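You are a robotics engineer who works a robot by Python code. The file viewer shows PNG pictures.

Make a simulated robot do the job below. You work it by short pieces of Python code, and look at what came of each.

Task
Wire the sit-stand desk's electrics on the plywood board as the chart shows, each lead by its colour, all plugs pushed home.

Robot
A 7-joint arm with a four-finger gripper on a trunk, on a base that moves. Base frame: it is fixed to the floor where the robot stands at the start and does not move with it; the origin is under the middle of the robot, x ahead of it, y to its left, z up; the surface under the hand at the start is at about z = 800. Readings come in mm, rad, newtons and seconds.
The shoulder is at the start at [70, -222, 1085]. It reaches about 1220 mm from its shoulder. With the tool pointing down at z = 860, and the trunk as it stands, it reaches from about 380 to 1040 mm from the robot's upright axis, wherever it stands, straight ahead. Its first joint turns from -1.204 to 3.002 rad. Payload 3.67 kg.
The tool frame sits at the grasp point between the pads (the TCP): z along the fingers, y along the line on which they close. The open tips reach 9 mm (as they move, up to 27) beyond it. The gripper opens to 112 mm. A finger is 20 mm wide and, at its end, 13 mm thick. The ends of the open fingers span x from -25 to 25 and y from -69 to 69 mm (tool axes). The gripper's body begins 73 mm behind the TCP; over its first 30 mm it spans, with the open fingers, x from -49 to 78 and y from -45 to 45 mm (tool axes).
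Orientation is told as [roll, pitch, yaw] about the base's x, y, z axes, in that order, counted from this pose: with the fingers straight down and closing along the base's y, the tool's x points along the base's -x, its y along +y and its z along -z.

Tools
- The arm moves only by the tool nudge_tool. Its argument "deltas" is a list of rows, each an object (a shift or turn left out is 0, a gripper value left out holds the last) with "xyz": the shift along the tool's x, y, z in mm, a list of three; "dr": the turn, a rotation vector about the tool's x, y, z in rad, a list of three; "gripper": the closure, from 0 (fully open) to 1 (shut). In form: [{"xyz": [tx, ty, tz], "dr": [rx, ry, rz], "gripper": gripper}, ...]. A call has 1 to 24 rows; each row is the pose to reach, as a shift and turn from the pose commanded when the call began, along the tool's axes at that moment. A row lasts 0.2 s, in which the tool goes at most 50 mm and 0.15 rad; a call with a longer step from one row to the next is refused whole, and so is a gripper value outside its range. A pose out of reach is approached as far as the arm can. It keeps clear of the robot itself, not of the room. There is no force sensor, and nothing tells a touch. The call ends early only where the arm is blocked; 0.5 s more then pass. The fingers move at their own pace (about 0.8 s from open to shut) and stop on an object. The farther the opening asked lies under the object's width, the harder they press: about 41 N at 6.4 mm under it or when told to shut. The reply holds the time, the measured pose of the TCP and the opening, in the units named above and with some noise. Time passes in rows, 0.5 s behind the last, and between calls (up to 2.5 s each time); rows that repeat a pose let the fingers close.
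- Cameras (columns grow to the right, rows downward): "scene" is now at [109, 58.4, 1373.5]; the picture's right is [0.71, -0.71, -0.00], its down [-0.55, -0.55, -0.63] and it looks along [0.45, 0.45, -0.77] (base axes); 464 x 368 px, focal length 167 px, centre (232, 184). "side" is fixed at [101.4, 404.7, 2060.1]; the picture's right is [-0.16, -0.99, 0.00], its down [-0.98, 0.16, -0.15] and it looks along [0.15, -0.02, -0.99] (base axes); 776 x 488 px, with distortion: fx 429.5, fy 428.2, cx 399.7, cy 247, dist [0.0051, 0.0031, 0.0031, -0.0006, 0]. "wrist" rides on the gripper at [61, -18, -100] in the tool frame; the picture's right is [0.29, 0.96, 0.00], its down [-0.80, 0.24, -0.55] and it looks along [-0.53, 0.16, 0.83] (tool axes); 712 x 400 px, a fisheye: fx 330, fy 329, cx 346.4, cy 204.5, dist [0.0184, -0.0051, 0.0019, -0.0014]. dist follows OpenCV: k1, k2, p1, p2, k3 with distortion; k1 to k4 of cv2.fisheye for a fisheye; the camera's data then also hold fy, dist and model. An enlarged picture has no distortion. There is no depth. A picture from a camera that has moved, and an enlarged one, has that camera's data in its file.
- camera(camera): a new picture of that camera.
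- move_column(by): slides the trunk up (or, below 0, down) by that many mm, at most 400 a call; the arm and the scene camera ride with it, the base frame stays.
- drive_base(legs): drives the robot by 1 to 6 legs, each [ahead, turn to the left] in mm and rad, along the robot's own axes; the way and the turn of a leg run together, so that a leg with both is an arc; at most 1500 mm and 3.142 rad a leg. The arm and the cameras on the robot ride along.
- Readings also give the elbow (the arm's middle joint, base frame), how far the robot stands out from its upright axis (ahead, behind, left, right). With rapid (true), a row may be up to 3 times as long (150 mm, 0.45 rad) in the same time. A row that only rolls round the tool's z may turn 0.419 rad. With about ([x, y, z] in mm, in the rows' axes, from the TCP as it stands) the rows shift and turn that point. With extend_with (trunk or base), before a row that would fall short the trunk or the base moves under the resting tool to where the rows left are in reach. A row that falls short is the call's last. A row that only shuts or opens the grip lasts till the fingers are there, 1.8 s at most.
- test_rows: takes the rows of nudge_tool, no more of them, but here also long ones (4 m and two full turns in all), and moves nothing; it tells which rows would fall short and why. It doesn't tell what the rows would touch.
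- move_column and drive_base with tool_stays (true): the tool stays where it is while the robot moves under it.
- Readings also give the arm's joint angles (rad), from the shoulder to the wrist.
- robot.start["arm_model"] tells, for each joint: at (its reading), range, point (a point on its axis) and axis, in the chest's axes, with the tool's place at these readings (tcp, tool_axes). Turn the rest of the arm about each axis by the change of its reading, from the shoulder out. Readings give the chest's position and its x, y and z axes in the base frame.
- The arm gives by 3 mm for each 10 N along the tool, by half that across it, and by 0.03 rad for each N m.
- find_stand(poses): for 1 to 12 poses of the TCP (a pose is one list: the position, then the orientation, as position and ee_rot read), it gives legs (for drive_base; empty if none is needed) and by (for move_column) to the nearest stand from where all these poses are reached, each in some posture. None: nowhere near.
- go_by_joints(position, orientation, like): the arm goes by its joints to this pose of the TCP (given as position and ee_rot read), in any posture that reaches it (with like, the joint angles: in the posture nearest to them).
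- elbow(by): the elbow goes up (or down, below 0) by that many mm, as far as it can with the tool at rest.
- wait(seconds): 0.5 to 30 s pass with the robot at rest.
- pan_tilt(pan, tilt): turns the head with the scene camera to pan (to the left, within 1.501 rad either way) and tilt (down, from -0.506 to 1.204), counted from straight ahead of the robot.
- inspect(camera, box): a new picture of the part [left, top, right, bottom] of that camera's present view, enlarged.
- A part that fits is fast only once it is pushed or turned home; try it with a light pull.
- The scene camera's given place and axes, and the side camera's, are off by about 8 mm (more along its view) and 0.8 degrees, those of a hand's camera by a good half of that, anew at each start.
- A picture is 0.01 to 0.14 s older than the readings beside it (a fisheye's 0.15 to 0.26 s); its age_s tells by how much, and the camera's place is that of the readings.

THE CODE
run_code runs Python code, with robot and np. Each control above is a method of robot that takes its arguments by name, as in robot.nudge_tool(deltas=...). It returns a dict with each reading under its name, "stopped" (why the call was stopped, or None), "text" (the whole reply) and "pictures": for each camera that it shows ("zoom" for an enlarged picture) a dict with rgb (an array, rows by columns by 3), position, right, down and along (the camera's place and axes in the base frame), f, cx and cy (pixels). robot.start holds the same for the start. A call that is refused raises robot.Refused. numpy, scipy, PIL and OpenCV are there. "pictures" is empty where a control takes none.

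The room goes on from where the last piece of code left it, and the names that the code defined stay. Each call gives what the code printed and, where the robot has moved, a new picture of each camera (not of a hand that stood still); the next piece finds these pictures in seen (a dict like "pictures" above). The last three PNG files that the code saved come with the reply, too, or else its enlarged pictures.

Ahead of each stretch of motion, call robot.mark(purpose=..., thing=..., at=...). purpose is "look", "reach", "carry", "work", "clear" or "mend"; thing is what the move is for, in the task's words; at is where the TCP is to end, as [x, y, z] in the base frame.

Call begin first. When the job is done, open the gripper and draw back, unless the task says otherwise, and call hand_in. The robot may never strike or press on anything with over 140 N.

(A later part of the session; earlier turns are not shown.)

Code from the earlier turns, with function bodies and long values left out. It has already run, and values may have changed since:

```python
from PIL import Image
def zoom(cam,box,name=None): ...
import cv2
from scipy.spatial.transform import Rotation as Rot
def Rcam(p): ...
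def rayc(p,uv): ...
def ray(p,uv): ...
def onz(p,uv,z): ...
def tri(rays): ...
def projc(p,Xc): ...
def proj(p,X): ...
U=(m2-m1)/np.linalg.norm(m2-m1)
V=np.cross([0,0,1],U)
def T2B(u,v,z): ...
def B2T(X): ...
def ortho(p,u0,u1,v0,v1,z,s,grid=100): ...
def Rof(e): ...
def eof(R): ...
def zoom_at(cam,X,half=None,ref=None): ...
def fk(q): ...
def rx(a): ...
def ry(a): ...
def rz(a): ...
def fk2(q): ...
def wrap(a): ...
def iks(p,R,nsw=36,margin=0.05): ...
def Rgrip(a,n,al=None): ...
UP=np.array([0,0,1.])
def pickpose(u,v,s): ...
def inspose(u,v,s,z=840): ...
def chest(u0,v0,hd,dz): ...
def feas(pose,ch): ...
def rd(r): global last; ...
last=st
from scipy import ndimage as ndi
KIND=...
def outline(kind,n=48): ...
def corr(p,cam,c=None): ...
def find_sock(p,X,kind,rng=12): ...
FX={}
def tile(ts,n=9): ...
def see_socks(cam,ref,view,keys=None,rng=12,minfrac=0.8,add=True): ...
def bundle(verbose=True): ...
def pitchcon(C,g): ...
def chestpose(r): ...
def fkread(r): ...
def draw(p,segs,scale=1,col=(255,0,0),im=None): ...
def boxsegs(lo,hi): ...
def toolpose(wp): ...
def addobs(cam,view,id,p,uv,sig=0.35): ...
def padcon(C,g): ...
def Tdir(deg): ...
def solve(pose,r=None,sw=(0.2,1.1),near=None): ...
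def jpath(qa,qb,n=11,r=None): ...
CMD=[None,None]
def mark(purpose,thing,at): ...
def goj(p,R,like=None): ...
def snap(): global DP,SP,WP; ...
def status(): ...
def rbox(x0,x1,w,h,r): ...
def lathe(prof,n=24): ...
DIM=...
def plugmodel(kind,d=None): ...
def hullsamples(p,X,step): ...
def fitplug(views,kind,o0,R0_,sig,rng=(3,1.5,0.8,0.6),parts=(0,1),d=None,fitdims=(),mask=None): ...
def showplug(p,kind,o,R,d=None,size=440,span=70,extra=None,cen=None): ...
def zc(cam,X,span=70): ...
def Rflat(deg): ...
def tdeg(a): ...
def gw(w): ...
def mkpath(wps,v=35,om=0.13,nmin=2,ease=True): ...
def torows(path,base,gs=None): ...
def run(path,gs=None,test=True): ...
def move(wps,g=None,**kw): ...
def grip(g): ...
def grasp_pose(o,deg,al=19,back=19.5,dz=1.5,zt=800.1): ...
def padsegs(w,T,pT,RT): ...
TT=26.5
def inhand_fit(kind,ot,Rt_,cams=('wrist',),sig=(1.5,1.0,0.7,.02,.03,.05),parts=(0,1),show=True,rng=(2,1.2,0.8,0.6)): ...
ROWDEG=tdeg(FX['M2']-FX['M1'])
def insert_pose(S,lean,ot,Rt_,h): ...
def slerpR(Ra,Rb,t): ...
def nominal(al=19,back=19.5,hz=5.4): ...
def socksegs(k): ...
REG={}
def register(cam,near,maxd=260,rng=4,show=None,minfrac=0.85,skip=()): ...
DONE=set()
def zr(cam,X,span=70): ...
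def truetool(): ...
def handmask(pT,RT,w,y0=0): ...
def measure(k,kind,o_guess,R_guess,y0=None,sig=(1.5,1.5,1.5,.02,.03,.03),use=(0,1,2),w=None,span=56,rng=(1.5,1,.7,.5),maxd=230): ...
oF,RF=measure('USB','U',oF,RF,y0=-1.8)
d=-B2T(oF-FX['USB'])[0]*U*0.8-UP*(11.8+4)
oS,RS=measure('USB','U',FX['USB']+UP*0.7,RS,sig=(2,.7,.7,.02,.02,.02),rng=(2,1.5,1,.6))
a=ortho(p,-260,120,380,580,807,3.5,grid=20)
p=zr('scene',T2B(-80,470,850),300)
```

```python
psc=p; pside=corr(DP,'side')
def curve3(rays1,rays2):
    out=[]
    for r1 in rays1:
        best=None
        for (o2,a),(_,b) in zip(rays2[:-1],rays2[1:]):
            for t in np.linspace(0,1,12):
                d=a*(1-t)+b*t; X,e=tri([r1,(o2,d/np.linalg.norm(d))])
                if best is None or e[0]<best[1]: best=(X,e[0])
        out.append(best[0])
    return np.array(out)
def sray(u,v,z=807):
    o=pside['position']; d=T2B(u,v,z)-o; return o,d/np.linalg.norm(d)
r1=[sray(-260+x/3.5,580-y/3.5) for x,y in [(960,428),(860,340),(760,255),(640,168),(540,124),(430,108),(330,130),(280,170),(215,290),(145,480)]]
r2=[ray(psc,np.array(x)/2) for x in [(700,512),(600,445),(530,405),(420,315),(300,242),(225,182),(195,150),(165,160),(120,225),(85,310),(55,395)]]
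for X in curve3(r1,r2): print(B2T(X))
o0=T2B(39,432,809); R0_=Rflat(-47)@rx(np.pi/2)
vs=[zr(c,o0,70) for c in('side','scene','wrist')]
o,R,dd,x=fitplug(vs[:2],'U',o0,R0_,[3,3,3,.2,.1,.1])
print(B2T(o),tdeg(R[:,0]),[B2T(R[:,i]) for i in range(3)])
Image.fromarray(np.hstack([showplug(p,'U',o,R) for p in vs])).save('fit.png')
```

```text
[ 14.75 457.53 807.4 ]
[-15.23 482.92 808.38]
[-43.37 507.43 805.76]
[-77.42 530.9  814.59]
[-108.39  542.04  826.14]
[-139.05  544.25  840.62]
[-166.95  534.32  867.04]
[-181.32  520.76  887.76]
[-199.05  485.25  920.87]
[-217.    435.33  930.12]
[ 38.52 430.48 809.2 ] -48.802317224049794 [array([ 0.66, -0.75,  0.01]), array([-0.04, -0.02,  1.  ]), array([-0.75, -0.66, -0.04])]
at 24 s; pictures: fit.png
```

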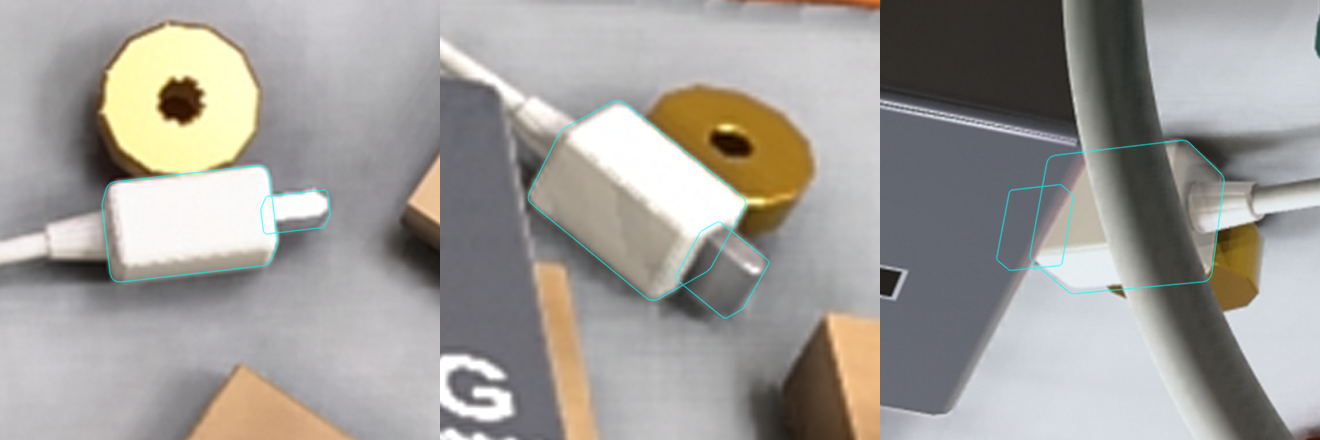

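```python
oW,RWp=o.copy(),R.copy()
def solve2(pose,dz=0,sw=(-0.6,1.1),margin=0.05):
    c,Rc=chestpose(last); c=c+UP*dz; p,R=pose
    return [(s[0],s[1],c+Rc@s[2]) for s in iks(Rc.T@(p-c),Rc.T@R,nsw=36,margin=margin) if sw[0]<=s[0]<=sw[1] and s[1][0]>0]
def showsol(pose,dz=0,neg=True,**kw):
    for s,q,e in solve2(pose,dz,**kw):
        if neg is None or (q[5]<0)==neg: print('   ',round(s,2),q,B2T(e).round())
pg,Rg=grasp_pose(oW,-48.8,al=17,back=18,dz=9.5)
for dz in(0,150,300):
    print('dz',dz,'grasp'); showsol((pg,Rg),dz); print('  hover'); showsol((pg+UP*50,Rg),dz)
ot2,Rt2=nominal(17,18,-0.5)
for lean in(-90,90):
  for dz in(150,300):
    print('lean',lean,dz); showsol(insert_pose(FX['CH'],lean,ot2,Rt2,0),dz)
```

```text
dz 0 grasp
    -0.52 [ 1.95 -0.29 -0.44  1.41 -0.22 -1.66 -0.65] [-227.  286. 1240.]
    -0.35 [ 1.99 -0.19 -0.29  1.41 -0.34 -1.69 -0.54] [-182.  297. 1261.]
    -0.17 [ 2.01 -0.08 -0.15  1.41 -0.46 -1.73 -0.43] [-133.  307. 1274.]
    0.0 [ 2.02  0.03 -0.01  1.41 -0.57 -1.79 -0.33] [ -82.  315. 1278.]
    0.17 [ 2.02  0.14  0.12  1.41 -0.67 -1.86 -0.23] [ -31.  321. 1274.]
    0.35 [ 1.99  0.24  0.26  1.41 -0.77 -1.94 -0.13] [  19.  325. 1261.]
  hover
    -0.52 [ 2.02 -0.3  -0.43  1.44 -0.25 -1.69 -0.68] [-228.  271. 1275.]
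    -0.35 [ 2.06 -0.19 -0.29  1.44 -0.36 -1.72 -0.57] [-182.  282. 1297.]
    -0.17 [ 2.09 -0.08 -0.15  1.44 -0.47 -1.77 -0.46] [-132.  291. 1310.]
    0.0 [ 2.1   0.03 -0.02  1.44 -0.57 -1.83 -0.35] [ -80.  299. 1315.]
    0.17 [ 2.09  0.14  0.12  1.44 -0.67 -1.9  -0.25] [ -28.  306. 1310.]
dz 150 grasp
    -0.52 [ 1.71 -0.26 -0.45  1.25 -0.16 -1.61 -0.58] [-214.  316. 1271.]
    -0.35 [ 1.74 -0.16 -0.3   1.25 -0.3  -1.63 -0.47] [-174.  329. 1289.]
    -0.17 [ 1.77 -0.07 -0.15  1.25 -0.43 -1.67 -0.37] [-131.  340. 1299.]
    0.0 [ 1.77  0.03 -0.01  1.25 -0.56 -1.72 -0.28] [ -87.  348. 1303.]
    0.17 [ 1.77  0.13  0.14  1.25 -0.68 -1.78 -0.19] [ -41.  352. 1299.]
    0.35 [ 1.75  0.22  0.29  1.25 -0.8  -1.85 -0.11] [   3.  354. 1288.]
    0.52 [ 1.71  0.31  0.44  1.25 -0.92 -1.93 -0.04] [  45.  353. 1271.]
  hover
    -0.52 [ 1.79 -0.27 -0.44  1.31 -0.18 -1.62 -0.6 ] [-220.  308. 1313.]
    -0.35 [ 1.83 -0.17 -0.29  1.31 -0.31 -1.64 -0.49] [-178.  321. 1332.]
    -0.17 [ 1.85 -0.07 -0.15  1.31 -0.44 -1.68 -0.39] [-133.  332. 1344.]
    0.0 [ 1.86  0.03 -0.01  1.31 -0.56 -1.74 -0.29] [ -85.  340. 1348.]
    0.17 [ 1.85  0.13  0.13  1.31 -0.68 -1.8  -0.2 ] [ -38.  345. 1344.]
    0.35 [ 1.83  0.23  0.28  1.31 -0.79 -1.87 -0.11] [   9.  348. 1332.]
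    0.52 [ 1.79  0.33  0.43  1.31 -0.9  -1.96 -0.04] [  53.  347. 1313.]
dz 300 grasp
    -0.52 [ 1.43 -0.19 -0.47  0.95 -0.12 -1.64 -0.52] [-181.  318. 1279.]
    -0.35 [ 1.46 -0.12 -0.31  0.95 -0.27 -1.66 -0.44] [-152.  330. 1292.]
    -0.17 [ 1.48 -0.05 -0.15  0.95 -0.41 -1.69 -0.36] [-120.  339. 1299.]
    0.0 [ 1.48  0.03  0.    0.95 -0.56 -1.72 -0.28] [ -86.  345. 1302.]
    0.17 [ 1.47  0.11  0.16  0.95 -0.7  -1.77 -0.22] [ -52.  349. 1299.]
    0.35 [ 1.46  0.18  0.32  0.95 -0.84 -1.83 -0.15] [ -19.  349. 1291.]
    0.52 [ 1.43  0.25  0.48  0.95 -0.98 -1.9  -0.1 ] [  13.  346. 1279.]
  hover
    -0.52 [ 1.53 -0.22 -0.46  1.07 -0.13 -1.62 -0.54] [-195.  321. 1329.]
    -0.35 [ 1.56 -0.14 -0.31  1.07 -0.28 -1.64 -0.44] [-162.  334. 1344.]
    -0.17 [ 1.58 -0.06 -0.15  1.07 -0.42 -1.67 -0.36] [-125.  344. 1353.]
    0.0 [ 1.59  0.03 -0.    1.07 -0.56 -1.71 -0.28] [ -87.  351. 1356.]
    0.17 [ 1.58  0.12  0.15  1.07 -0.69 -1.77 -0.2 ] [ -48.  355. 1353.]
    0.35 [ 1.56  0.2   0.31  1.07 -0.82 -1.83 -0.13] [ -11.  356. 1344.]
    0.52 [ 1.53  0.28  0.47  1.07 -0.96 -1.9  -0.07] [  25.  353. 1329.]
lean -90 150
lean -90 300
    0.52 [ 1.9   0.55  0.22  2.36 -2.75 -0.82  2.48] [ 175.  309. 1496.]
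    0.7 [ 1.85  0.7   0.33  2.36 -2.67 -0.89  2.28] [ 241.  284. 1462.]
    0.87 [ 1.76  0.85  0.47  2.36 -2.61 -0.97  2.09] [ 298.  252. 1421.]
    1.05 [ 1.63  0.98  0.66  2.36 -2.58 -1.06  1.93] [ 346.  213. 1373.]
lean 90 150
    -0.52 [ 2.2  -0.33 -0.38  2.12  0.92 -0.7   2.39] [-241.  224. 1499.]
    -0.35 [ 2.25 -0.2  -0.28  2.12  0.7  -0.59  2.57] [-175.  235. 1528.]
    -0.17 [ 2.28 -0.05 -0.18  2.12  0.4  -0.5   2.83] [-105.  244. 1546.]
    0.17 [ 2.31  0.24  0.01  2.12 -0.34 -0.49 -2.79] [  39.  250. 1546.]
    0.35 [ 2.3   0.39  0.11  2.12 -0.65 -0.57 -2.51] [ 110.  248. 1528.]
    0.52 [ 2.27  0.53  0.21  2.12 -0.89 -0.68 -2.32] [ 176.  243. 1499.]
    0.7 [ 2.22  0.67  0.34  2.12 -1.06 -0.81 -2.19] [ 236.  235. 1458.]
    0.87 [ 2.14  0.81  0.49  2.12 -1.19 -0.95 -2.1 ] [ 288.  223. 1409.]
    1.05 [ 2.02  0.93  0.68  2.12 -1.3  -1.1  -2.04] [ 330.  209. 1352.]
lean 90 300
    -0.52 [ 1.91 -0.3  -0.37  1.98  1.13 -0.59  2.25] [-234.  289. 1519.]
    -0.35 [ 1.95 -0.16 -0.26  1.98  0.9  -0.46  2.41] [-172.  306. 1545.]
    -0.17 [ 1.98 -0.03 -0.15  1.98  0.55 -0.36  2.7 ] [-105.  318. 1560.]
    0.17 [ 2.    0.25  0.05  1.98 -0.48 -0.34 -2.68] [  32.  325. 1560.]
    0.35 [ 1.98  0.39  0.16  1.98 -0.86 -0.44 -2.37] [ 100.  319. 1545.]
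    0.52 [ 1.95  0.53  0.28  1.98 -1.1  -0.56 -2.19] [ 163.  308. 1519.]
    0.7 [ 1.89  0.66  0.42  1.98 -1.27 -0.7  -2.09] [ 220.  291. 1484.]
    0.87 [ 1.8   0.79  0.58  1.98 -1.39 -0.85 -2.04] [ 270.  269. 1442.]
    1.05 [ 1.67  0.9   0.78  1.98 -1.49 -1.   -2.02] [ 311.  243. 1392.]
at 24 s; pictures: none, as the robot has not moved
```

```python
def release(w=30,back=45,side=12):
    "open and draw back up and toward the lean; returns the end pose"
    h=CMD[1][:,0].copy(); h[2]=0; h/=np.linalg.norm(h)
    mark('clear',THING,CMD[0]+UP*back+h*(side+15))
    p0=CMD[0].copy(); R=CMD[1]
    path=[(p0-UP*1.2,R),(p0-UP*1.2,R),(p0-UP*1.2,R),(p0+UP*8+h*5,R),(p0+UP*25+h*(side+5),R),(p0+UP*back+h*(side+15),R)]
    return path,[gw(w)]
THING='white lead'
pg,Rg=grasp_pose(oW,-48.8,al=20,back=13,dz=9.5)
path,gs=release(30)
path=path[2:]; path=[(path[0][0],path[0][1])]
r=run(path,gs,test=False)
h=-U; p0,R0c=CMD[0].copy(),CMD[1].copy()
phv=pg+UP*28-Tdir(-48.8)*8
wps=[(p0+UP*35+h*18,R0c),(p0+UP*115+h*10,slerpR(R0c,Rg,0.12)),(T2B(-120,440,1030),slerpR(R0c,Rg,0.6)),(phv+UP*55,Rg),(phv,Rg)]
path=mkpath(wps,v=35,om=0.14); print(len(path))
print(robot.test_rows(deltas=torows(path[:24],CMD))['text'], last['gripper_width'])
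for p_,R_ in path[::3]: print(B2T(p_).round(),B2T(R_[:,2]),B2T(p_-R_[:,2]*221).round())
```

```text
24
every row is in reach 29.9
[-271.  392.  897.] [ 0.33  0.   -0.95] [-343.  392. 1106.]
[-273.  392.  993.] [ 0.26 -0.11 -0.96] [-331.  417. 1205.]
[-244.  400. 1015.] [ 0.2  -0.3  -0.93] [-289.  466. 1221.]
[-190.  419. 1026.] [ 0.2  -0.48 -0.85] [-235.  526. 1214.]
[-131.  438. 1030.] [ 0.26 -0.63 -0.73] [-188.  578. 1191.]
[ -71.  448. 1017.] [ 0.36 -0.72 -0.58] [-151.  608. 1146.]
[ -7. 456. 972.] [ 0.5  -0.74 -0.44] [-118.  621. 1069.]
[ 14. 459. 903.] [ 0.62 -0.71 -0.34] [-123.  615.  979.]
at 25 s; pictures: scene, wrist, side
```

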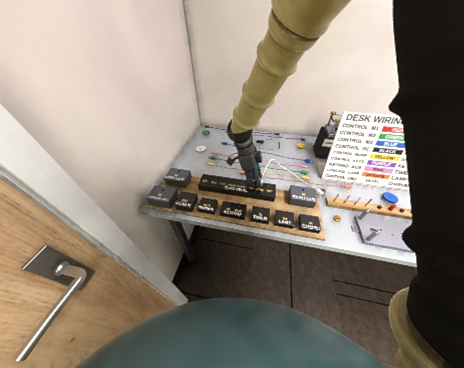

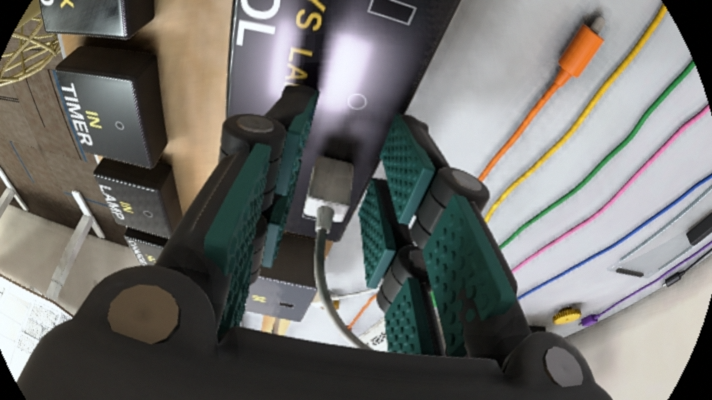

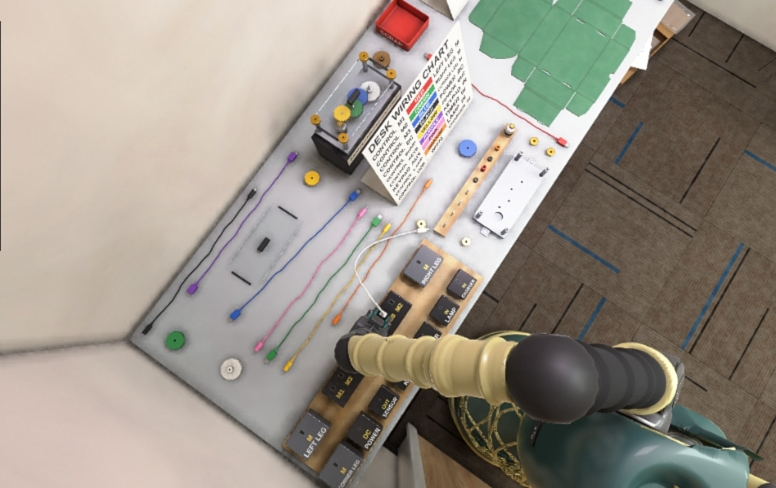

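```python
mark('clear','white lead',wps[1][0]); 
r=run(path[:5],test=False)
mark('reach','white lead',pg)
r=run(path[5:]); status()
def refit_table(kind,o,R,sig=(2,2,1,.03,.03,.05),w=30,use=(0,1,2),rng=(2.5,1.5,1,.6),reg=True):
    for c in('wrist','scene','side'):
        if reg: register(c,o,maxd=330,minfrac=0.85)
        else: REG[c]=np.zeros(6)
    pT,RT=truetool()
    vs=[zr(c,o-R[:,0]*8,70) for c in('wrist','side','scene')]
    o3,R3,dd,x=fitplug([vs[i] for i in use],kind,o,R,list(sig),mask=handmask(pT,RT,w,0),rng=rng)
    print('plug',B2T(o3),'heading',round(tdeg(R3[:,0]),1),'pitch',round(float(np.degrees(np.arcsin(R3[2,0]))),1),'moved',x[:3],np.degrees(x[3:]),'true-cmd',B2T(pT-CMD[0]))
    Image.fromarray(np.hstack([showplug(p,kind,o3,R3,span=80,extra=padsegs(w,TT,pT,RT)) for p in vs])).save('fit.png')
    return o3,R3
oW,RWp=refit_table('U',oW,RWp)
```

```text
t 30.7 tcp [ 14.27 457.62 868.76] cam-cmd [ 0.35 -0.97 -1.4 ] rot(mrad) [-3.1  -2.3  -0.23] read-cmd [ 0.63 -0.95  0.54] fk-cmd [-0.44 -0.17  0.14] w 29.9
  q [2.084, 0.087, 0.056, 1.443, -0.609, -1.808, -0.286] elbow [ -52.  304. 1305.] chest z 1084.0
 reg wrist ['RL', 'TI', 'LI', 'CH'] shift [0.31 1.64 1.14] rms mm 0.07
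 reg scene ['LAMP', 'M2', 'RL', 'TI', 'LI', 'CH'] shift [ 0.05  0.08 -0.21] rms mm 0.03
 reg side ['LAMP', 'M2', 'TI', 'LI'] shift [-0.01 -0.01  0.  ] rms mm 0.05
plug [ 38.54 430.7  808.71] heading -48.6 pitch -0.4 moved [-0.16 -0.49 -0.13] [-1.98  0.16 -0.87] true-cmd [ 0.59  0.51 -0.17]
at 31 s; pictures: scene, wrist, side, fit.png
```

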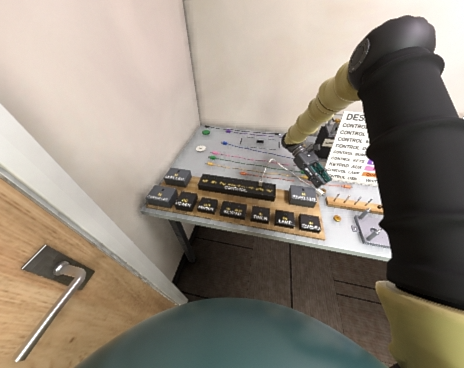

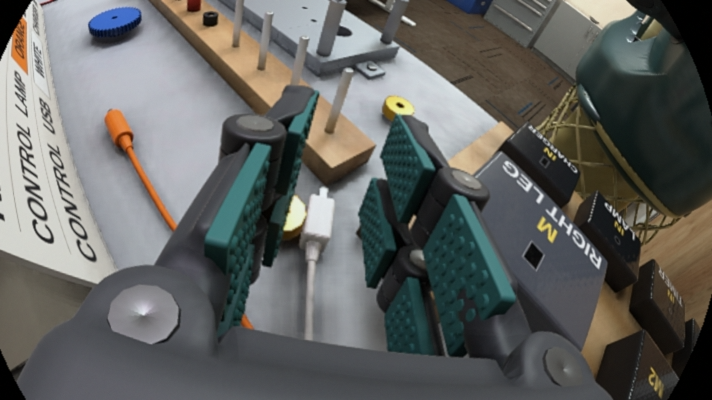

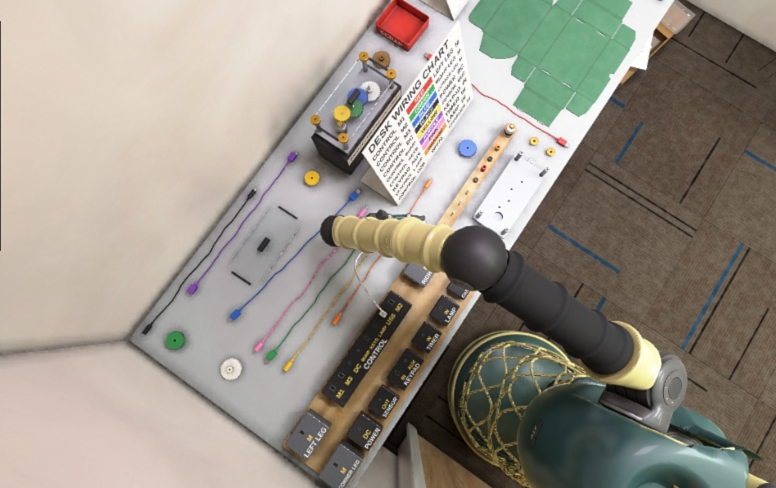

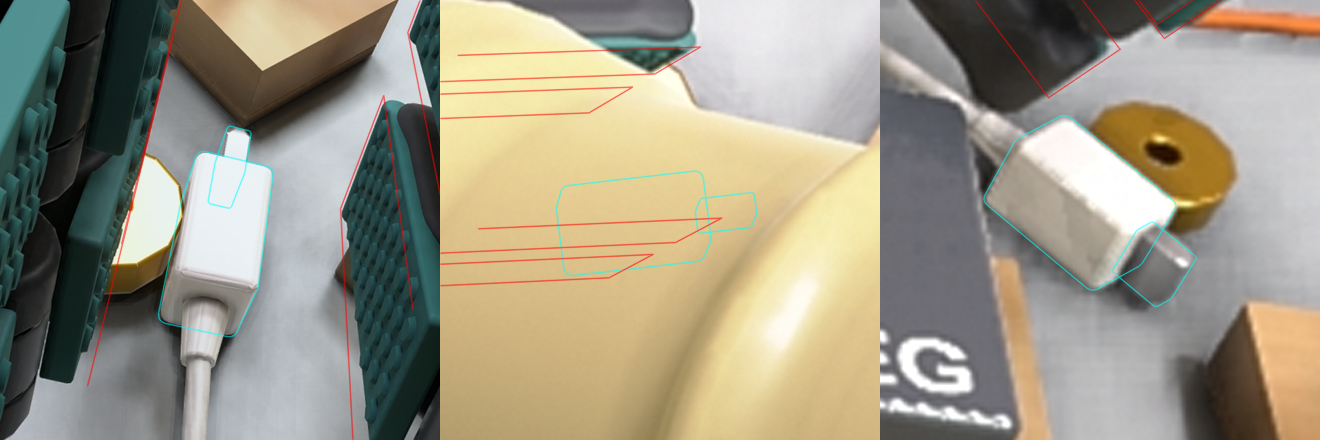

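```python
pz=zr('scene',T2B(46,452,808),70); g=cv2.cvtColor(pz['rgb'],cv2.COLOR_RGB2GRAY).astype(float); c=proj(pz,T2B(46,452,808))[0]
sub=ndi.gaussian_filter(g,1)[int(c[1])-7:int(c[1])+8,int(c[0])-8:int(c[0])+9]; m=sub<sub.min()+0.35*(np.median(sub)-sub.min()); yy,xx=np.nonzero(m)
X,e=tri([ray(pz,(xx.mean()+int(c[0])-8,yy.mean()+int(c[1])-7)),sray(-260+1072/3.5,580-445/3.5)]); print('nut top',B2T(X),e)
dz=float(np.clip(X[2]-800+1.2,9.5,11.5)); print(dz)
def take(pg,Rg,corr_=True,v=10):
    err=(truetool()[0]-CMD[0])*(0.7 if corr_ else 0)
    mark('reach',THING,pg)
    path=mkpath([(pg-err,Rg)],v=v)
    r=run(path+[path[-1],path[-1]],[None]*(len(path)+1)+[1.0]); return status()
pg,Rg=grasp_pose(oW,-48.6,al=20,back=13,dz=dz)
take(pg,Rg)
oW,RWp=refit_table('U',oW,RWp,w=14,use=(0,2),sig=(1.5,1.5,1,.03,.03,.05),rng=(1.5,1,.6))
pT,RT=truetool(); ot=RT.T@(oW-pT); Rt_=RT.T@RWp; print(ot,Rt_)
```

```text
nut top [ 45.26 452.46 812.46] [0.0637539560741348, 0.06375395607432979]
11.5
t 32.4 tcp [ 19.14 453.31 846.13] cam-cmd [0.42 0.95 1.86] rot(mrad) [-1.96 -3.77 -5.44] read-cmd [0.46 0.72 1.82] fk-cmd [-0.4  -0.54  0.19] w 14.5
  q [2.054, 0.089, 0.051, 1.45, -0.609, -1.773, -0.272] elbow [ -52.  310. 1292.] chest z 1084.0
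 reg wrist ['RL', 'TI', 'LI', 'CH'] shift [-0.51  0.01 -0.84] rms mm 0.05
 reg scene ['LAMP', 'M2', 'RL', 'TI', 'LI', 'CH'] shift [ 0.02 -0.05 -0.16] rms mm 0.03
 reg side ['LAMP', 'M2', 'TI', 'LI'] shift [-0.01 -0.01  0.  ] rms mm 0.05
plug [ 39.23 431.01 809.46] heading -48.9 pitch -0.2 moved [ 0.22  0.75 -0.73] [ 0.27 -0.3   0.19] true-cmd [0.05 1.03 1.02]
[-23.49  -0.6   40.64] [[ 0.34  0.94 -0.01]
 [ 0.    0.01  1.  ]
 [ 0.94 -0.34  0.  ]]
at 32 s; pictures: scene, wrist, side, fit.png
```

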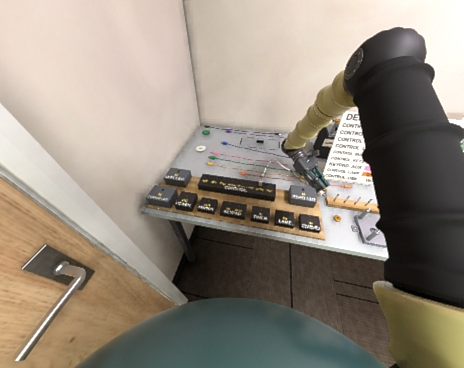

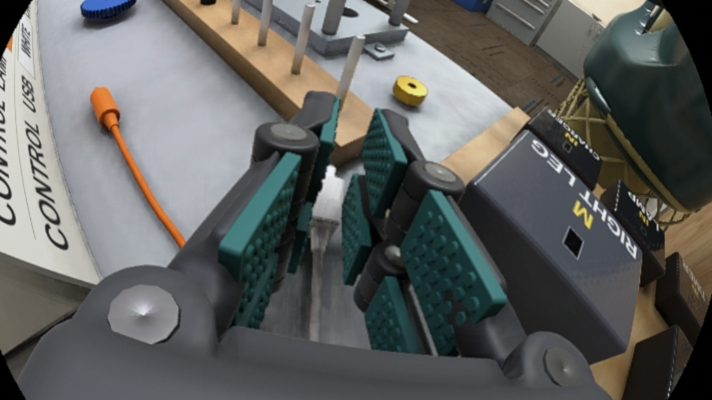

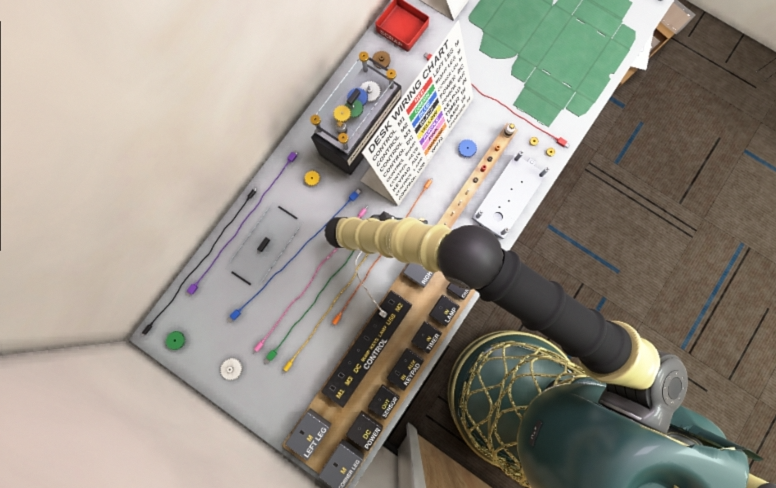

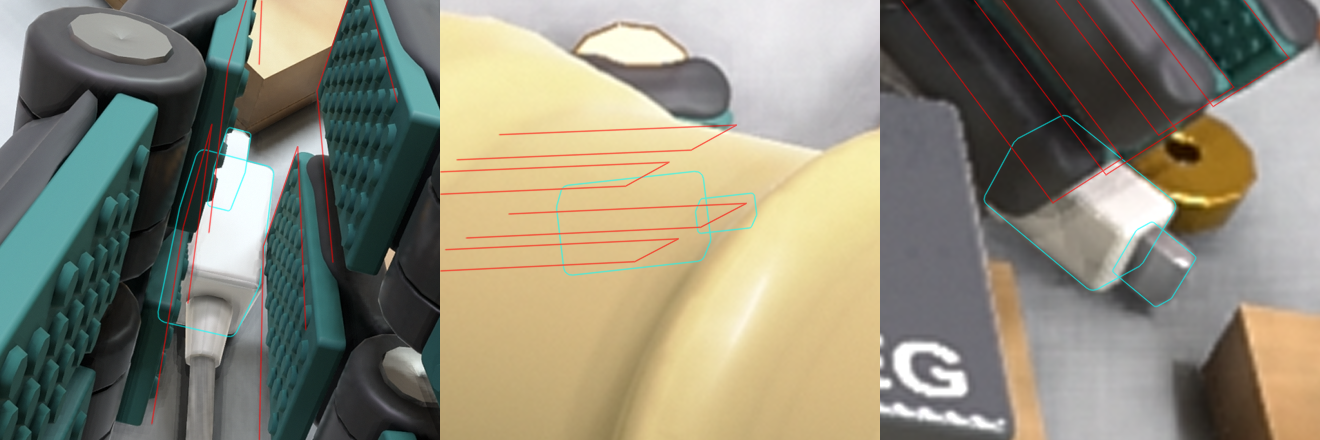

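```python
def insert_pose2(k,lean,ot,Rt_,h):
    kind=KIND[k]; best=None
    for ang in ([ROWDEG,ROWDEG+180] if kind in 'MU' else np.arange(0,360,0.5)):
        n=Tdir(ang); Rp=np.c_[-UP,np.cross(n,-UP),n]; R=Rp@Rt_.T
        y=R[:,1]; hdir=np.cross(y,-UP); sc=hdir@Tdir(lean)
        if best is None or sc>best[0]: best=(sc,R)
    R=best[1]; return FX[k]+UP*h-R@ot,R
def Ryp(az,pitch):
    "tool with heading az (deg), pitched down by pitch (deg) from level"
    return Rgrip(Tdir(az),UP,np.radians(pitch))
ph,Rh=insert_pose2('CH',90,ot,Rt_,9+8)
print(B2T(Rh[:,2]),B2T(Rh[:,0]))
p0,R0c=CMD[0].copy(),CMD[1].copy()
wps=[(p0+UP*45,R0c),(T2B(5,420,945),Ryp(-35,50)),(T2B(-15,350,965),Ryp(15,85)),(ph+UP*50+V*5,Ryp(80,106)),(ph,Rh)]
path=mkpath(wps,v=30,om=0.15); print(len(path))
def testpath(path):
    k=max(1,int(np.ceil(len(path)/24))); sub=path[::-1][::k][::-1]
    return robot.test_rows(deltas=torows(sub,CMD))['text']
print(testpath(path))
showsol((ph,Rh),neg=None)
```

```text
[ 0.   -0.34 -0.94] [-0.01  0.94 -0.34]
25
every row is in reach
    -0.35 [ 2.54 -0.22 -0.3   2.14  0.45 -0.87  2.75] [-172.  131. 1484.]
    -0.35 [ 2.54 -0.22 -0.3   2.14 -2.69  0.87 -0.4 ] [-172.  131. 1484.]
    -0.17 [ 2.58 -0.08 -0.2   2.14  0.24 -0.82  2.95] [-101.  134. 1503.]
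    0.17 [ 2.61  0.21 -0.02  2.14 -0.21 -0.81 -2.9 ] [  45.  140. 1503.]
    0.35 [ 2.6   0.36  0.08  2.14 -0.42 -0.86 -2.7 ] [ 115.  144. 1484.]
    0.35 [2.6  0.36 0.08 2.14 2.72 0.86 0.44] [ 115.  144. 1484.]
    0.52 [ 2.58  0.51  0.18  2.14 -0.6  -0.94 -2.52] [ 181.  147. 1453.]
    0.52 [2.58 0.51 0.18 2.14 2.54 0.94 0.62] [ 181.  147. 1453.]
    0.7 [ 2.54  0.65  0.3   2.14 -0.76 -1.04 -2.38] [ 241.  151. 1411.]
    0.7 [2.54 0.65 0.3  2.14 2.38 1.04 0.77] [ 241.  151. 1411.]
    0.87 [ 2.47  0.79  0.44  2.14 -0.89 -1.16 -2.26] [ 293.  154. 1359.]
    0.87 [2.47 0.79 0.44 2.14 2.25 1.16 0.89] [ 293.  154. 1359.]
    1.05 [ 2.36  0.91  0.62  2.14 -1.   -1.28 -2.16] [ 335.  157. 1299.]
    1.05 [2.36 0.91 0.62 2.14 2.15 1.28 0.99] [ 335.  157. 1299.]
at 32 s; pictures: scene, wrist, side
```

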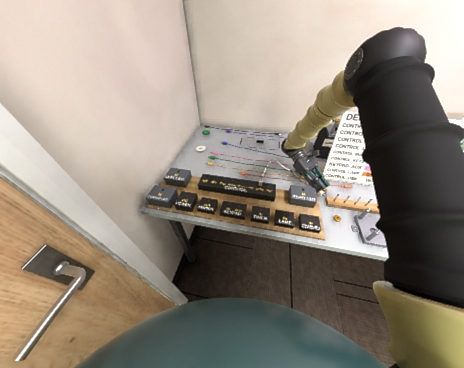

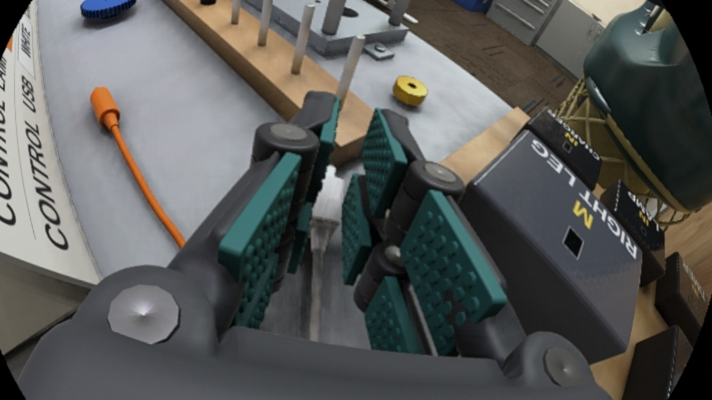

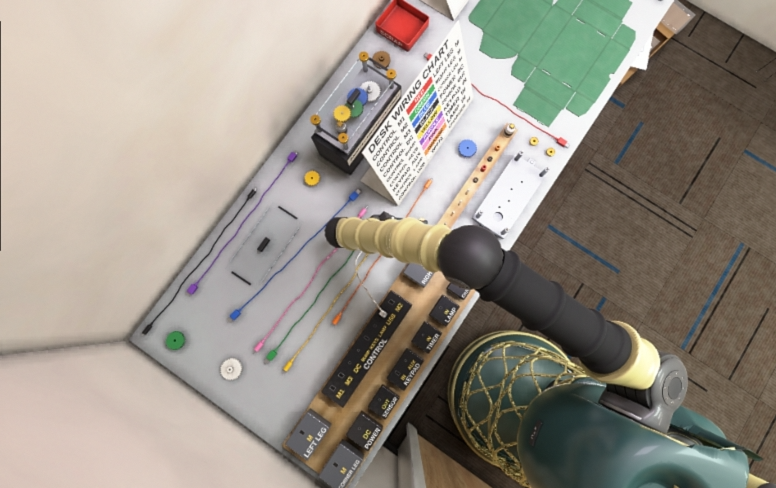

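```python
def hover_measure(k,kind,ot,Rt_,w=None,use=(0,1,2),**kw):
    status()
    for c in('wrist',): register(c,FX[k],maxd=230,minfrac=0.8)
    pT,RT=truetool()
    return measure(k,kind,pT+RT@ot,RT@Rt_,w=w,use=use,rng=(2.5,1.5,1,.7,.5),**kw)
mark('carry',THING,ph-UP*17)
r=run(path,test=False)
oF,RF=hover_measure('CH','U',ot,Rt_,w=14)
```

```text
t 39.0 tcp [-39.68 307.38 884.85] cam-cmd [-1.23  1.28 -0.75] rot(mrad) [-1.6   4.66 -0.34] read-cmd [-0.47  1.05 -0.81] fk-cmd [-1.33 -0.06 -1.31] w 14.5
  q [2.4, 0.867, 0.546, 2.142, -0.958, -1.227, -2.19] elbow [ 321.  156. 1326.] chest z 1085.5
 reg wrist ['TI', 'LI'] shift [ 0.66  0.05 -0.63] rms mm 0.01
 reg wrist ['TI', 'LI'] shift [ 0.66  0.05 -0.63] rms mm 0.01
 reg scene ['M2', 'RL', 'TI', 'LI'] shift [ 0.08 -0.01 -0.15] rms mm 0.03
 reg side ['M2', 'RL', 'TI', 'LI'] shift [-0.   -0.    0.01] rms mm 0.05
face [-1.35  1.24 15.45] tip [-1.51  1.47  6.45] lean deg(u,v) [-1.01  1.48] yaw 359.8 in tool [-23.48  -1.28  40.86] true-cmd [-0.53  1.35 -1.39]
at 39 s; pictures: scene, wrist, side, fit.png
```

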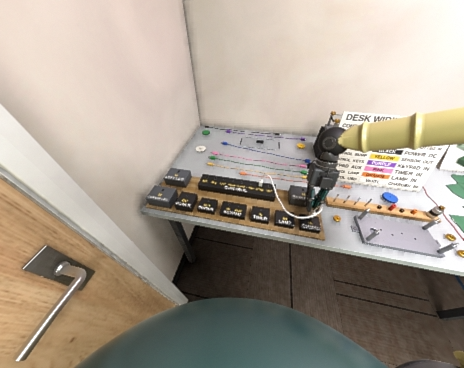

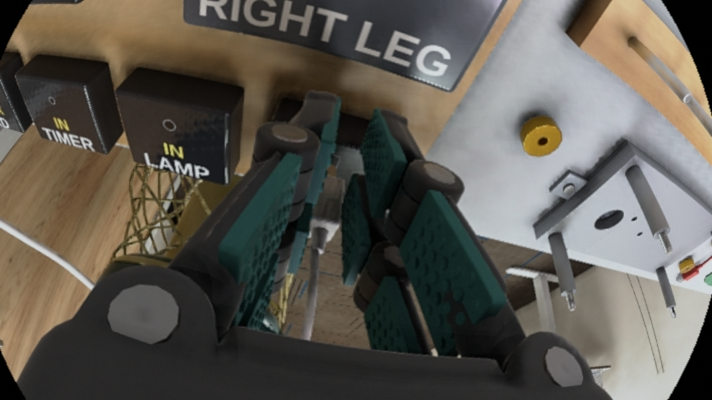

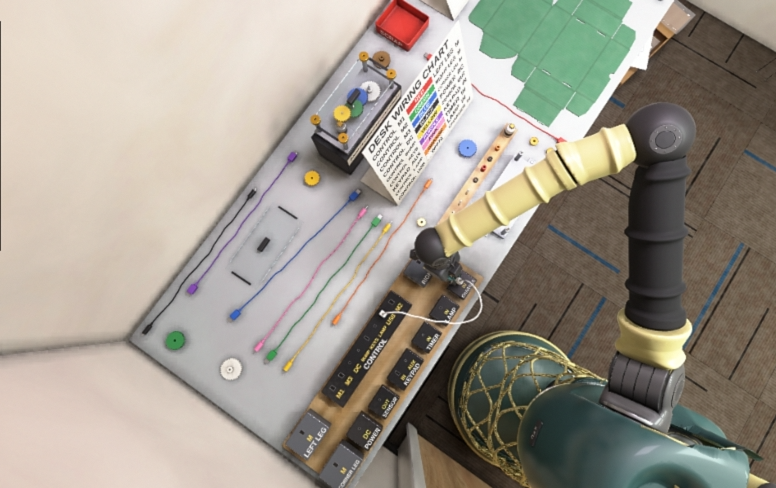

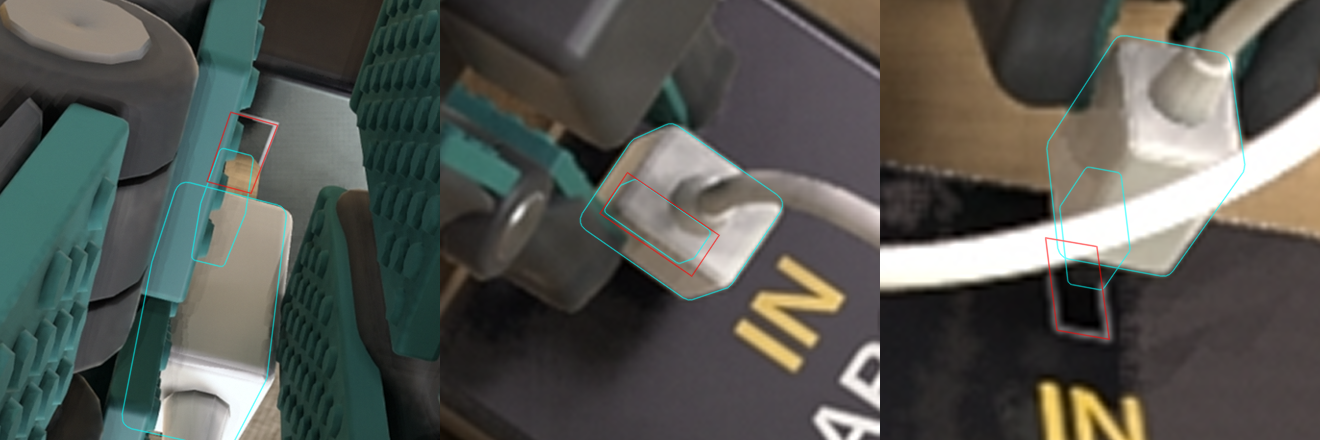

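```python
def aligned(k,oF,RF,h,gain=1.0,rotgain=1.0):
    "command that puts the measured plug upright with its tip h above the socket"
    kind=KIND[k]; a=RF[:,0]; ax=np.cross(a,-UP); dR=Rot.from_rotvec(ax/np.linalg.norm(ax)*np.arcsin(np.linalg.norm(ax))*rotgain).as_matrix()
    if kind in 'MU':
        yaw=(tdeg((dR@RF)[:,2])-ROWDEG+90)%180-90; dR=rz(-np.radians(yaw)*rotgain)@dR
    tip=oF+a*DIM[kind]['tl']; tgt=FX[k]+UP*h; tgt[:2]=tip[:2]+gain*(tgt[:2]-tip[:2])
    return tgt+dR@(CMD[0]-tip),dR@CMD[1],tgt+dR@(oF-tip),dR@RF
pn,Rn,oP,RP=aligned('CH',oF,RF,1.5,gain=0.9,rotgain=0.8)
mark('carry',THING,pn)
r=move([(pn,Rn)],v=3); status()
oF,RF=measure('CH','U',oP,RP,w=14)
```

```text
t 40.0 tcp [-38.63 305.17 879.15] cam-cmd [-0.77 -0.45 -0.81] rot(mrad) [1.67 2.78 2.01] read-cmd [-0.09  0.52  0.34] fk-cmd [-0.55  0.72  0.75] w 14.5
  q [2.388, 0.853, 0.545, 2.133, -0.951, -1.237, -2.197] elbow [ 312.  162. 1326.] chest z 1085.5
 reg wrist ['TI', 'LI'] shift [-0.39  1.39  0.02] rms mm 0.02
 reg scene ['M2', 'RL', 'TI', 'LI'] shift [-0.   -0.1  -0.05] rms mm 0.01
 reg side ['M2', 'TI', 'LI'] shift [-0.01 -0.    0.  ] rms mm 0.06
face [ 0.18  0.24 11.42] tip [0.14 0.35 2.43] lean deg(u,v) [-0.29  0.73] yaw 359.9 in tool [-23.27  -0.39  40.33] true-cmd [-1.21  0.96 -0.81]
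at 40 s; pictures: scene, wrist, side, fit.png
```

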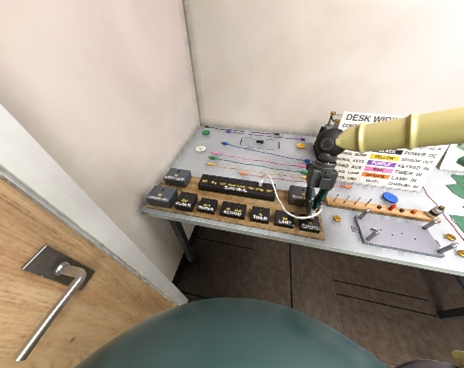

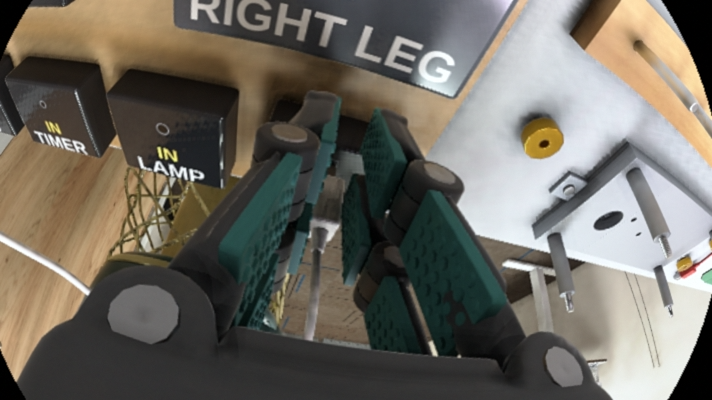

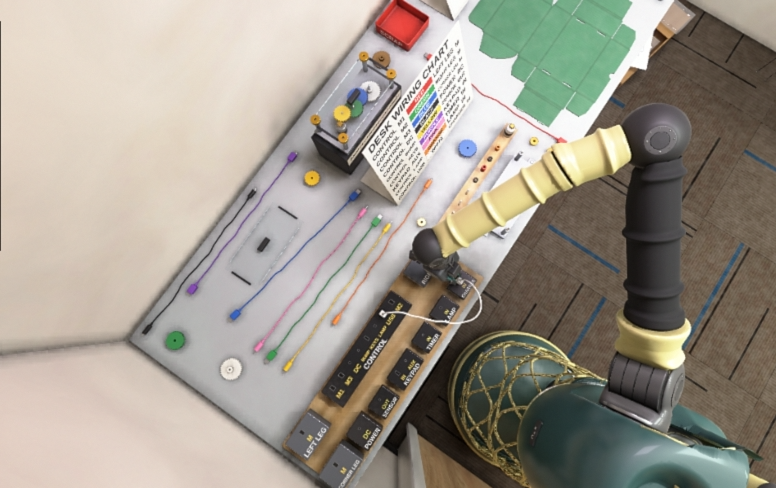

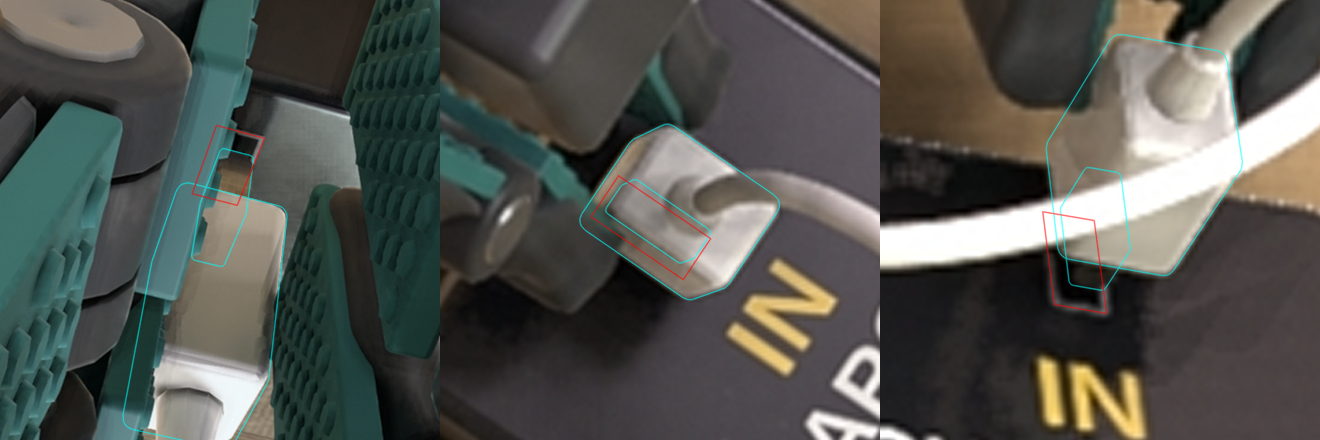

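```python
def push(k,oF,RF,over=4,w=None,gain=0.7,pull=1.6,use=(0,1,2)):
    kind=KIND[k]; tip=oF+RF[:,0]*DIM[kind]['tl']; e=tip-FX[k]; e[2]=0; h=oF[2]-FX[k][2]; ht=tip[2]-FX[k][2]
    p0=CMD[0]-gain*e; pe=p0-UP*(h+over)
    mark('work',THING,p0-UP*h)
    n=int(np.ceil((h+over)/4)); path=[(p0-UP*(h+over)*t,CMD[1]) for t in np.arange(1,n+1)/n]
    tp0=truetool()[0].copy(); c0=CMD[0].copy()
    run(path,test=False); status(); register('wrist',FX[k],maxd=230,minfrac=0.8)
    drop=tp0[2]-truetool()[0][2]; print('hand went down',round(drop,1),'of',round(h,1))
    g=FX[k]+UP*max(0,h-drop)
    oS,RS=measure(k,kind,g,RF,sig=(1.5,.7,.7,.02,.02,.02),rng=(1.5,1,.6),w=w,use=use)
    gap=oS[2]-FX[k][2]
    if gap<0.8 and pull:
        up=over+pull+gap*0
        mark('work',THING,CMD[0]+UP*up); run([(CMD[0]+UP*up/2,CMD[1]),(CMD[0]+UP*up,CMD[1])],test=False); status()
        print('after pull:'); oS,RS=measure(k,kind,oS+UP*0.4,RS,sig=(1.5,.7,.7,.02,.02,.02),rng=(1.5,1,.6),w=w,use=use)
    return oS,RS
oS,RS=push('CH',oF,RF,w=14)
```

```text
t 41.1 tcp [-38.55 306.56 867.58] cam-cmd [-0.59  1.19  3.05] rot(mrad) [-6.81  5.39  2.9 ] read-cmd [-0.85  0.5   2.77] fk-cmd [-0.16  0.54  3.41] w 14.5
  q [2.365, 0.848, 0.539, 2.128, -0.956, -1.222, -2.203] elbow [ 309.  171. 1320.] chest z 1085.6
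 reg wrist ['TI', 'LI'] shift [-1.13 -0.47  0.69] rms mm 0.04
hand went down 10.8 of 11.4
 reg wrist ['TI', 'LI'] shift [-1.13 -0.47  0.69] rms mm 0.04
 reg scene ['M2', 'RL', 'TI', 'LI'] shift [-0.02 -0.1  -0.01] rms mm 0.04
 reg side ['M2', 'TI', 'LI'] shift [-0.01 -0.    0.  ] rms mm 0.06
face [-0.08 -0.08  0.08] tip [-0.1   0.01 -8.91] lean deg(u,v) [-0.09  0.53] yaw 359.9 in tool [-22.55   0.02  40.93] true-cmd [-1.75  0.69  3.76]
t 41.7 tcp [-38.77 304.97 868.28] cam-cmd [-0.81 -0.41 -1.86] rot(mrad) [ 0.51  6.78 -0.13] read-cmd [-0.71  0.22 -2.53] fk-cmd [-0.39  0.77 -2.07] w 14.5
  q [2.37, 0.85, 0.538, 2.133, -0.962, -1.216, -2.197] elbow [ 312.  166. 1318.] chest z 1085.2
after pull:
 reg wrist ['TI', 'LI'] shift [-0.63  0.82 -1.16] rms mm 0.02
 reg scene ['M2', 'RL', 'TI', 'LI'] shift [ 0.09 -0.04 -0.15] rms mm 0.02
 reg side ['M2', 'TI', 'LI'] shift [-0.01 -0.    0.  ] rms mm 0.06
face [-0.1  -0.16  0.2 ] tip [-0.11 -0.07 -8.8 ] lean deg(u,v) [-0.08  0.56] yaw 359.9 in tool [-23.17  -0.15  39.46] true-cmd [-1.44  0.43 -3.03]
at 42 s; pictures: scene, wrist, side, fit.png
```

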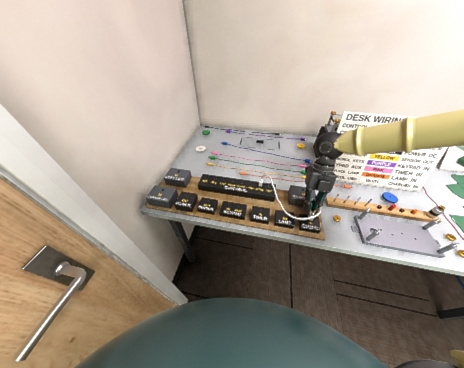

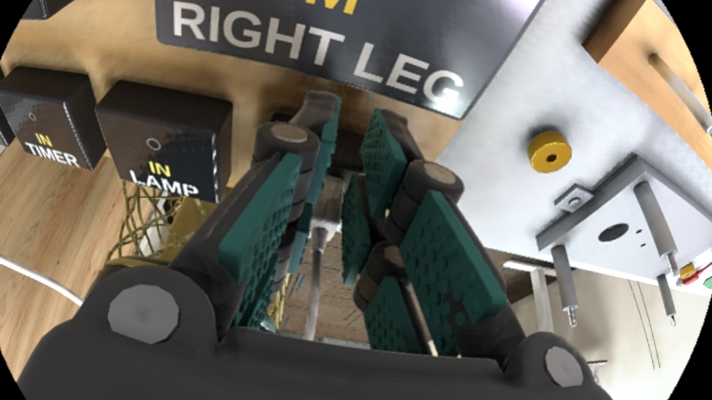

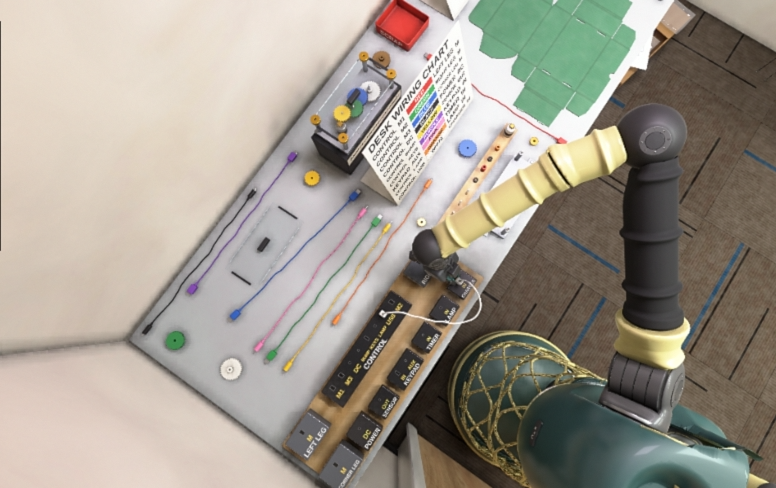

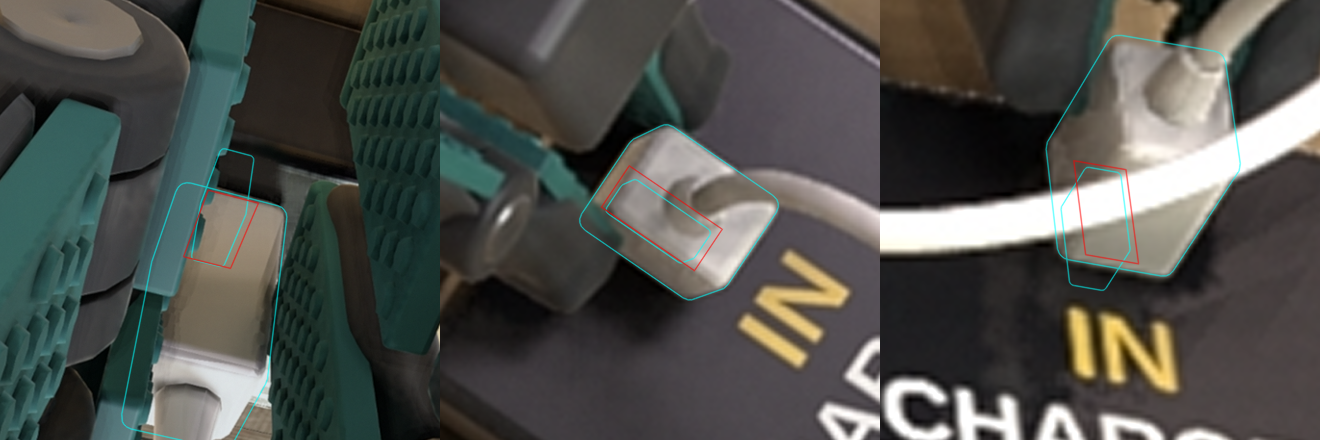

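```python
DONE.add('CH')
def locate(kind,u,v,deg,roll=0,z=807,cams=('side','scene'),sig=(4,4,.7,.05,.03,.15),rng=(4,2.5,1.5,1,.6),name='fit.png'):
    o0=T2B(u,v,z); R0_=Rflat(deg)@rx(np.radians(roll))
    vs=[zr(c,o0-R0_[:,0]*8,70) for c in cams]
    o,R,dd,x=fitplug(vs,kind,o0,R0_,list(sig),rng=rng)
    print('plug',B2T(o),'heading',round(tdeg(R[:,0]),1),'pitch',round(float(np.degrees(np.arcsin(R[2,0]))),1))
    Image.fromarray(np.hstack([showplug(p,kind,o,R,size=330) for p in vs])).save(name)
    return o,R
oO,RO=locate('D',-338,495,180)
pg,Rg=grasp_pose(oO,tdeg(RO[:,0]))
ph1=pg+UP*110+U*10
showsol((ph1,Rg),sw=(0.3,0.9))
qb=[s[1] for s in solve2((ph1,Rg),sw=(0.5,0.55)) if s[1][5]<0][0]
pr=CMD[0]+UP*130+V*30
qa=[s[1] for s in solve2((pr,CMD[1]),sw=(0.85,0.9)) if s[1][5]<0][0]
jpath(qa,qb)
```

```text
plug [-338.14  495.12  806.93] heading -178.8 pitch 0.5
    0.35 [ 2.32  0.31  0.18  1.82  1.24 -0.96  0.6 ] [  72.  247. 1395.]
    0.52 [ 2.28  0.44  0.31  1.82  1.1  -0.83  0.68] [ 131.  251. 1368.]
    0.7 [ 2.22  0.56  0.45  1.82  0.92 -0.71  0.79] [ 184.  252. 1331.]
    0.87 [ 2.14  0.68  0.61  1.82  0.69 -0.61  0.95] [ 230.  252. 1285.]
0.0 tcp [ -38.  335. 1000.] wrist [ -42.  414. 1207.] elbow [ 283.  120. 1407.] z [ 0.02 -0.35 -0.93] dev 0
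0.1 tcp [-72. 326. 993.] wrist [ -46.  426. 1189.] elbow [ 269.  134. 1408.] z [-0.12 -0.45 -0.88] dev 26
0.2 tcp [-106.  322.  990.] wrist [ -50.  437. 1171.] elbow [ 254.  148. 1407.] z [-0.25 -0.52 -0.82] dev 48
0.3 tcp [-140.  324.  989.] wrist [ -54.  447. 1153.] elbow [ 240.  161. 1406.] z [-0.39 -0.55 -0.74] dev 64
0.4 tcp [-172.  334.  989.] wrist [ -58.  457. 1134.] elbow [ 225.  175. 1403.] z [-0.52 -0.55 -0.65] dev 74
0.5 tcp [-203.  350.  989.] wrist [ -62.  466. 1115.] elbow [ 209.  188. 1400.] z [-0.63 -0.52 -0.57] dev 77
0.6 tcp [-229.  372.  986.] wrist [ -66.  474. 1095.] elbow [ 194.  201. 1395.] z [-0.74 -0.46 -0.49] dev 74
0.7 tcp [-252.  399.  981.] wrist [ -70.  482. 1076.] elbow [ 178.  214. 1390.] z [-0.82 -0.37 -0.43] dev 65
0.8 tcp [-270.  429.  973.] wrist [ -74.  489. 1056.] elbow [ 163.  227. 1383.] z [-0.89 -0.27 -0.38] dev 49
0.9 tcp [-284.  462.  960.] wrist [ -78.  495. 1036.] elbow [ 147.  239. 1376.] z [-0.93 -0.15 -0.34] dev 27
1.0 tcp [-292.  496.  944.] wrist [ -82.  500. 1016.] elbow [ 131.  251. 1368.] z [-0.95 -0.02 -0.33] dev 0
at 42 s; pictures: fit.png
```

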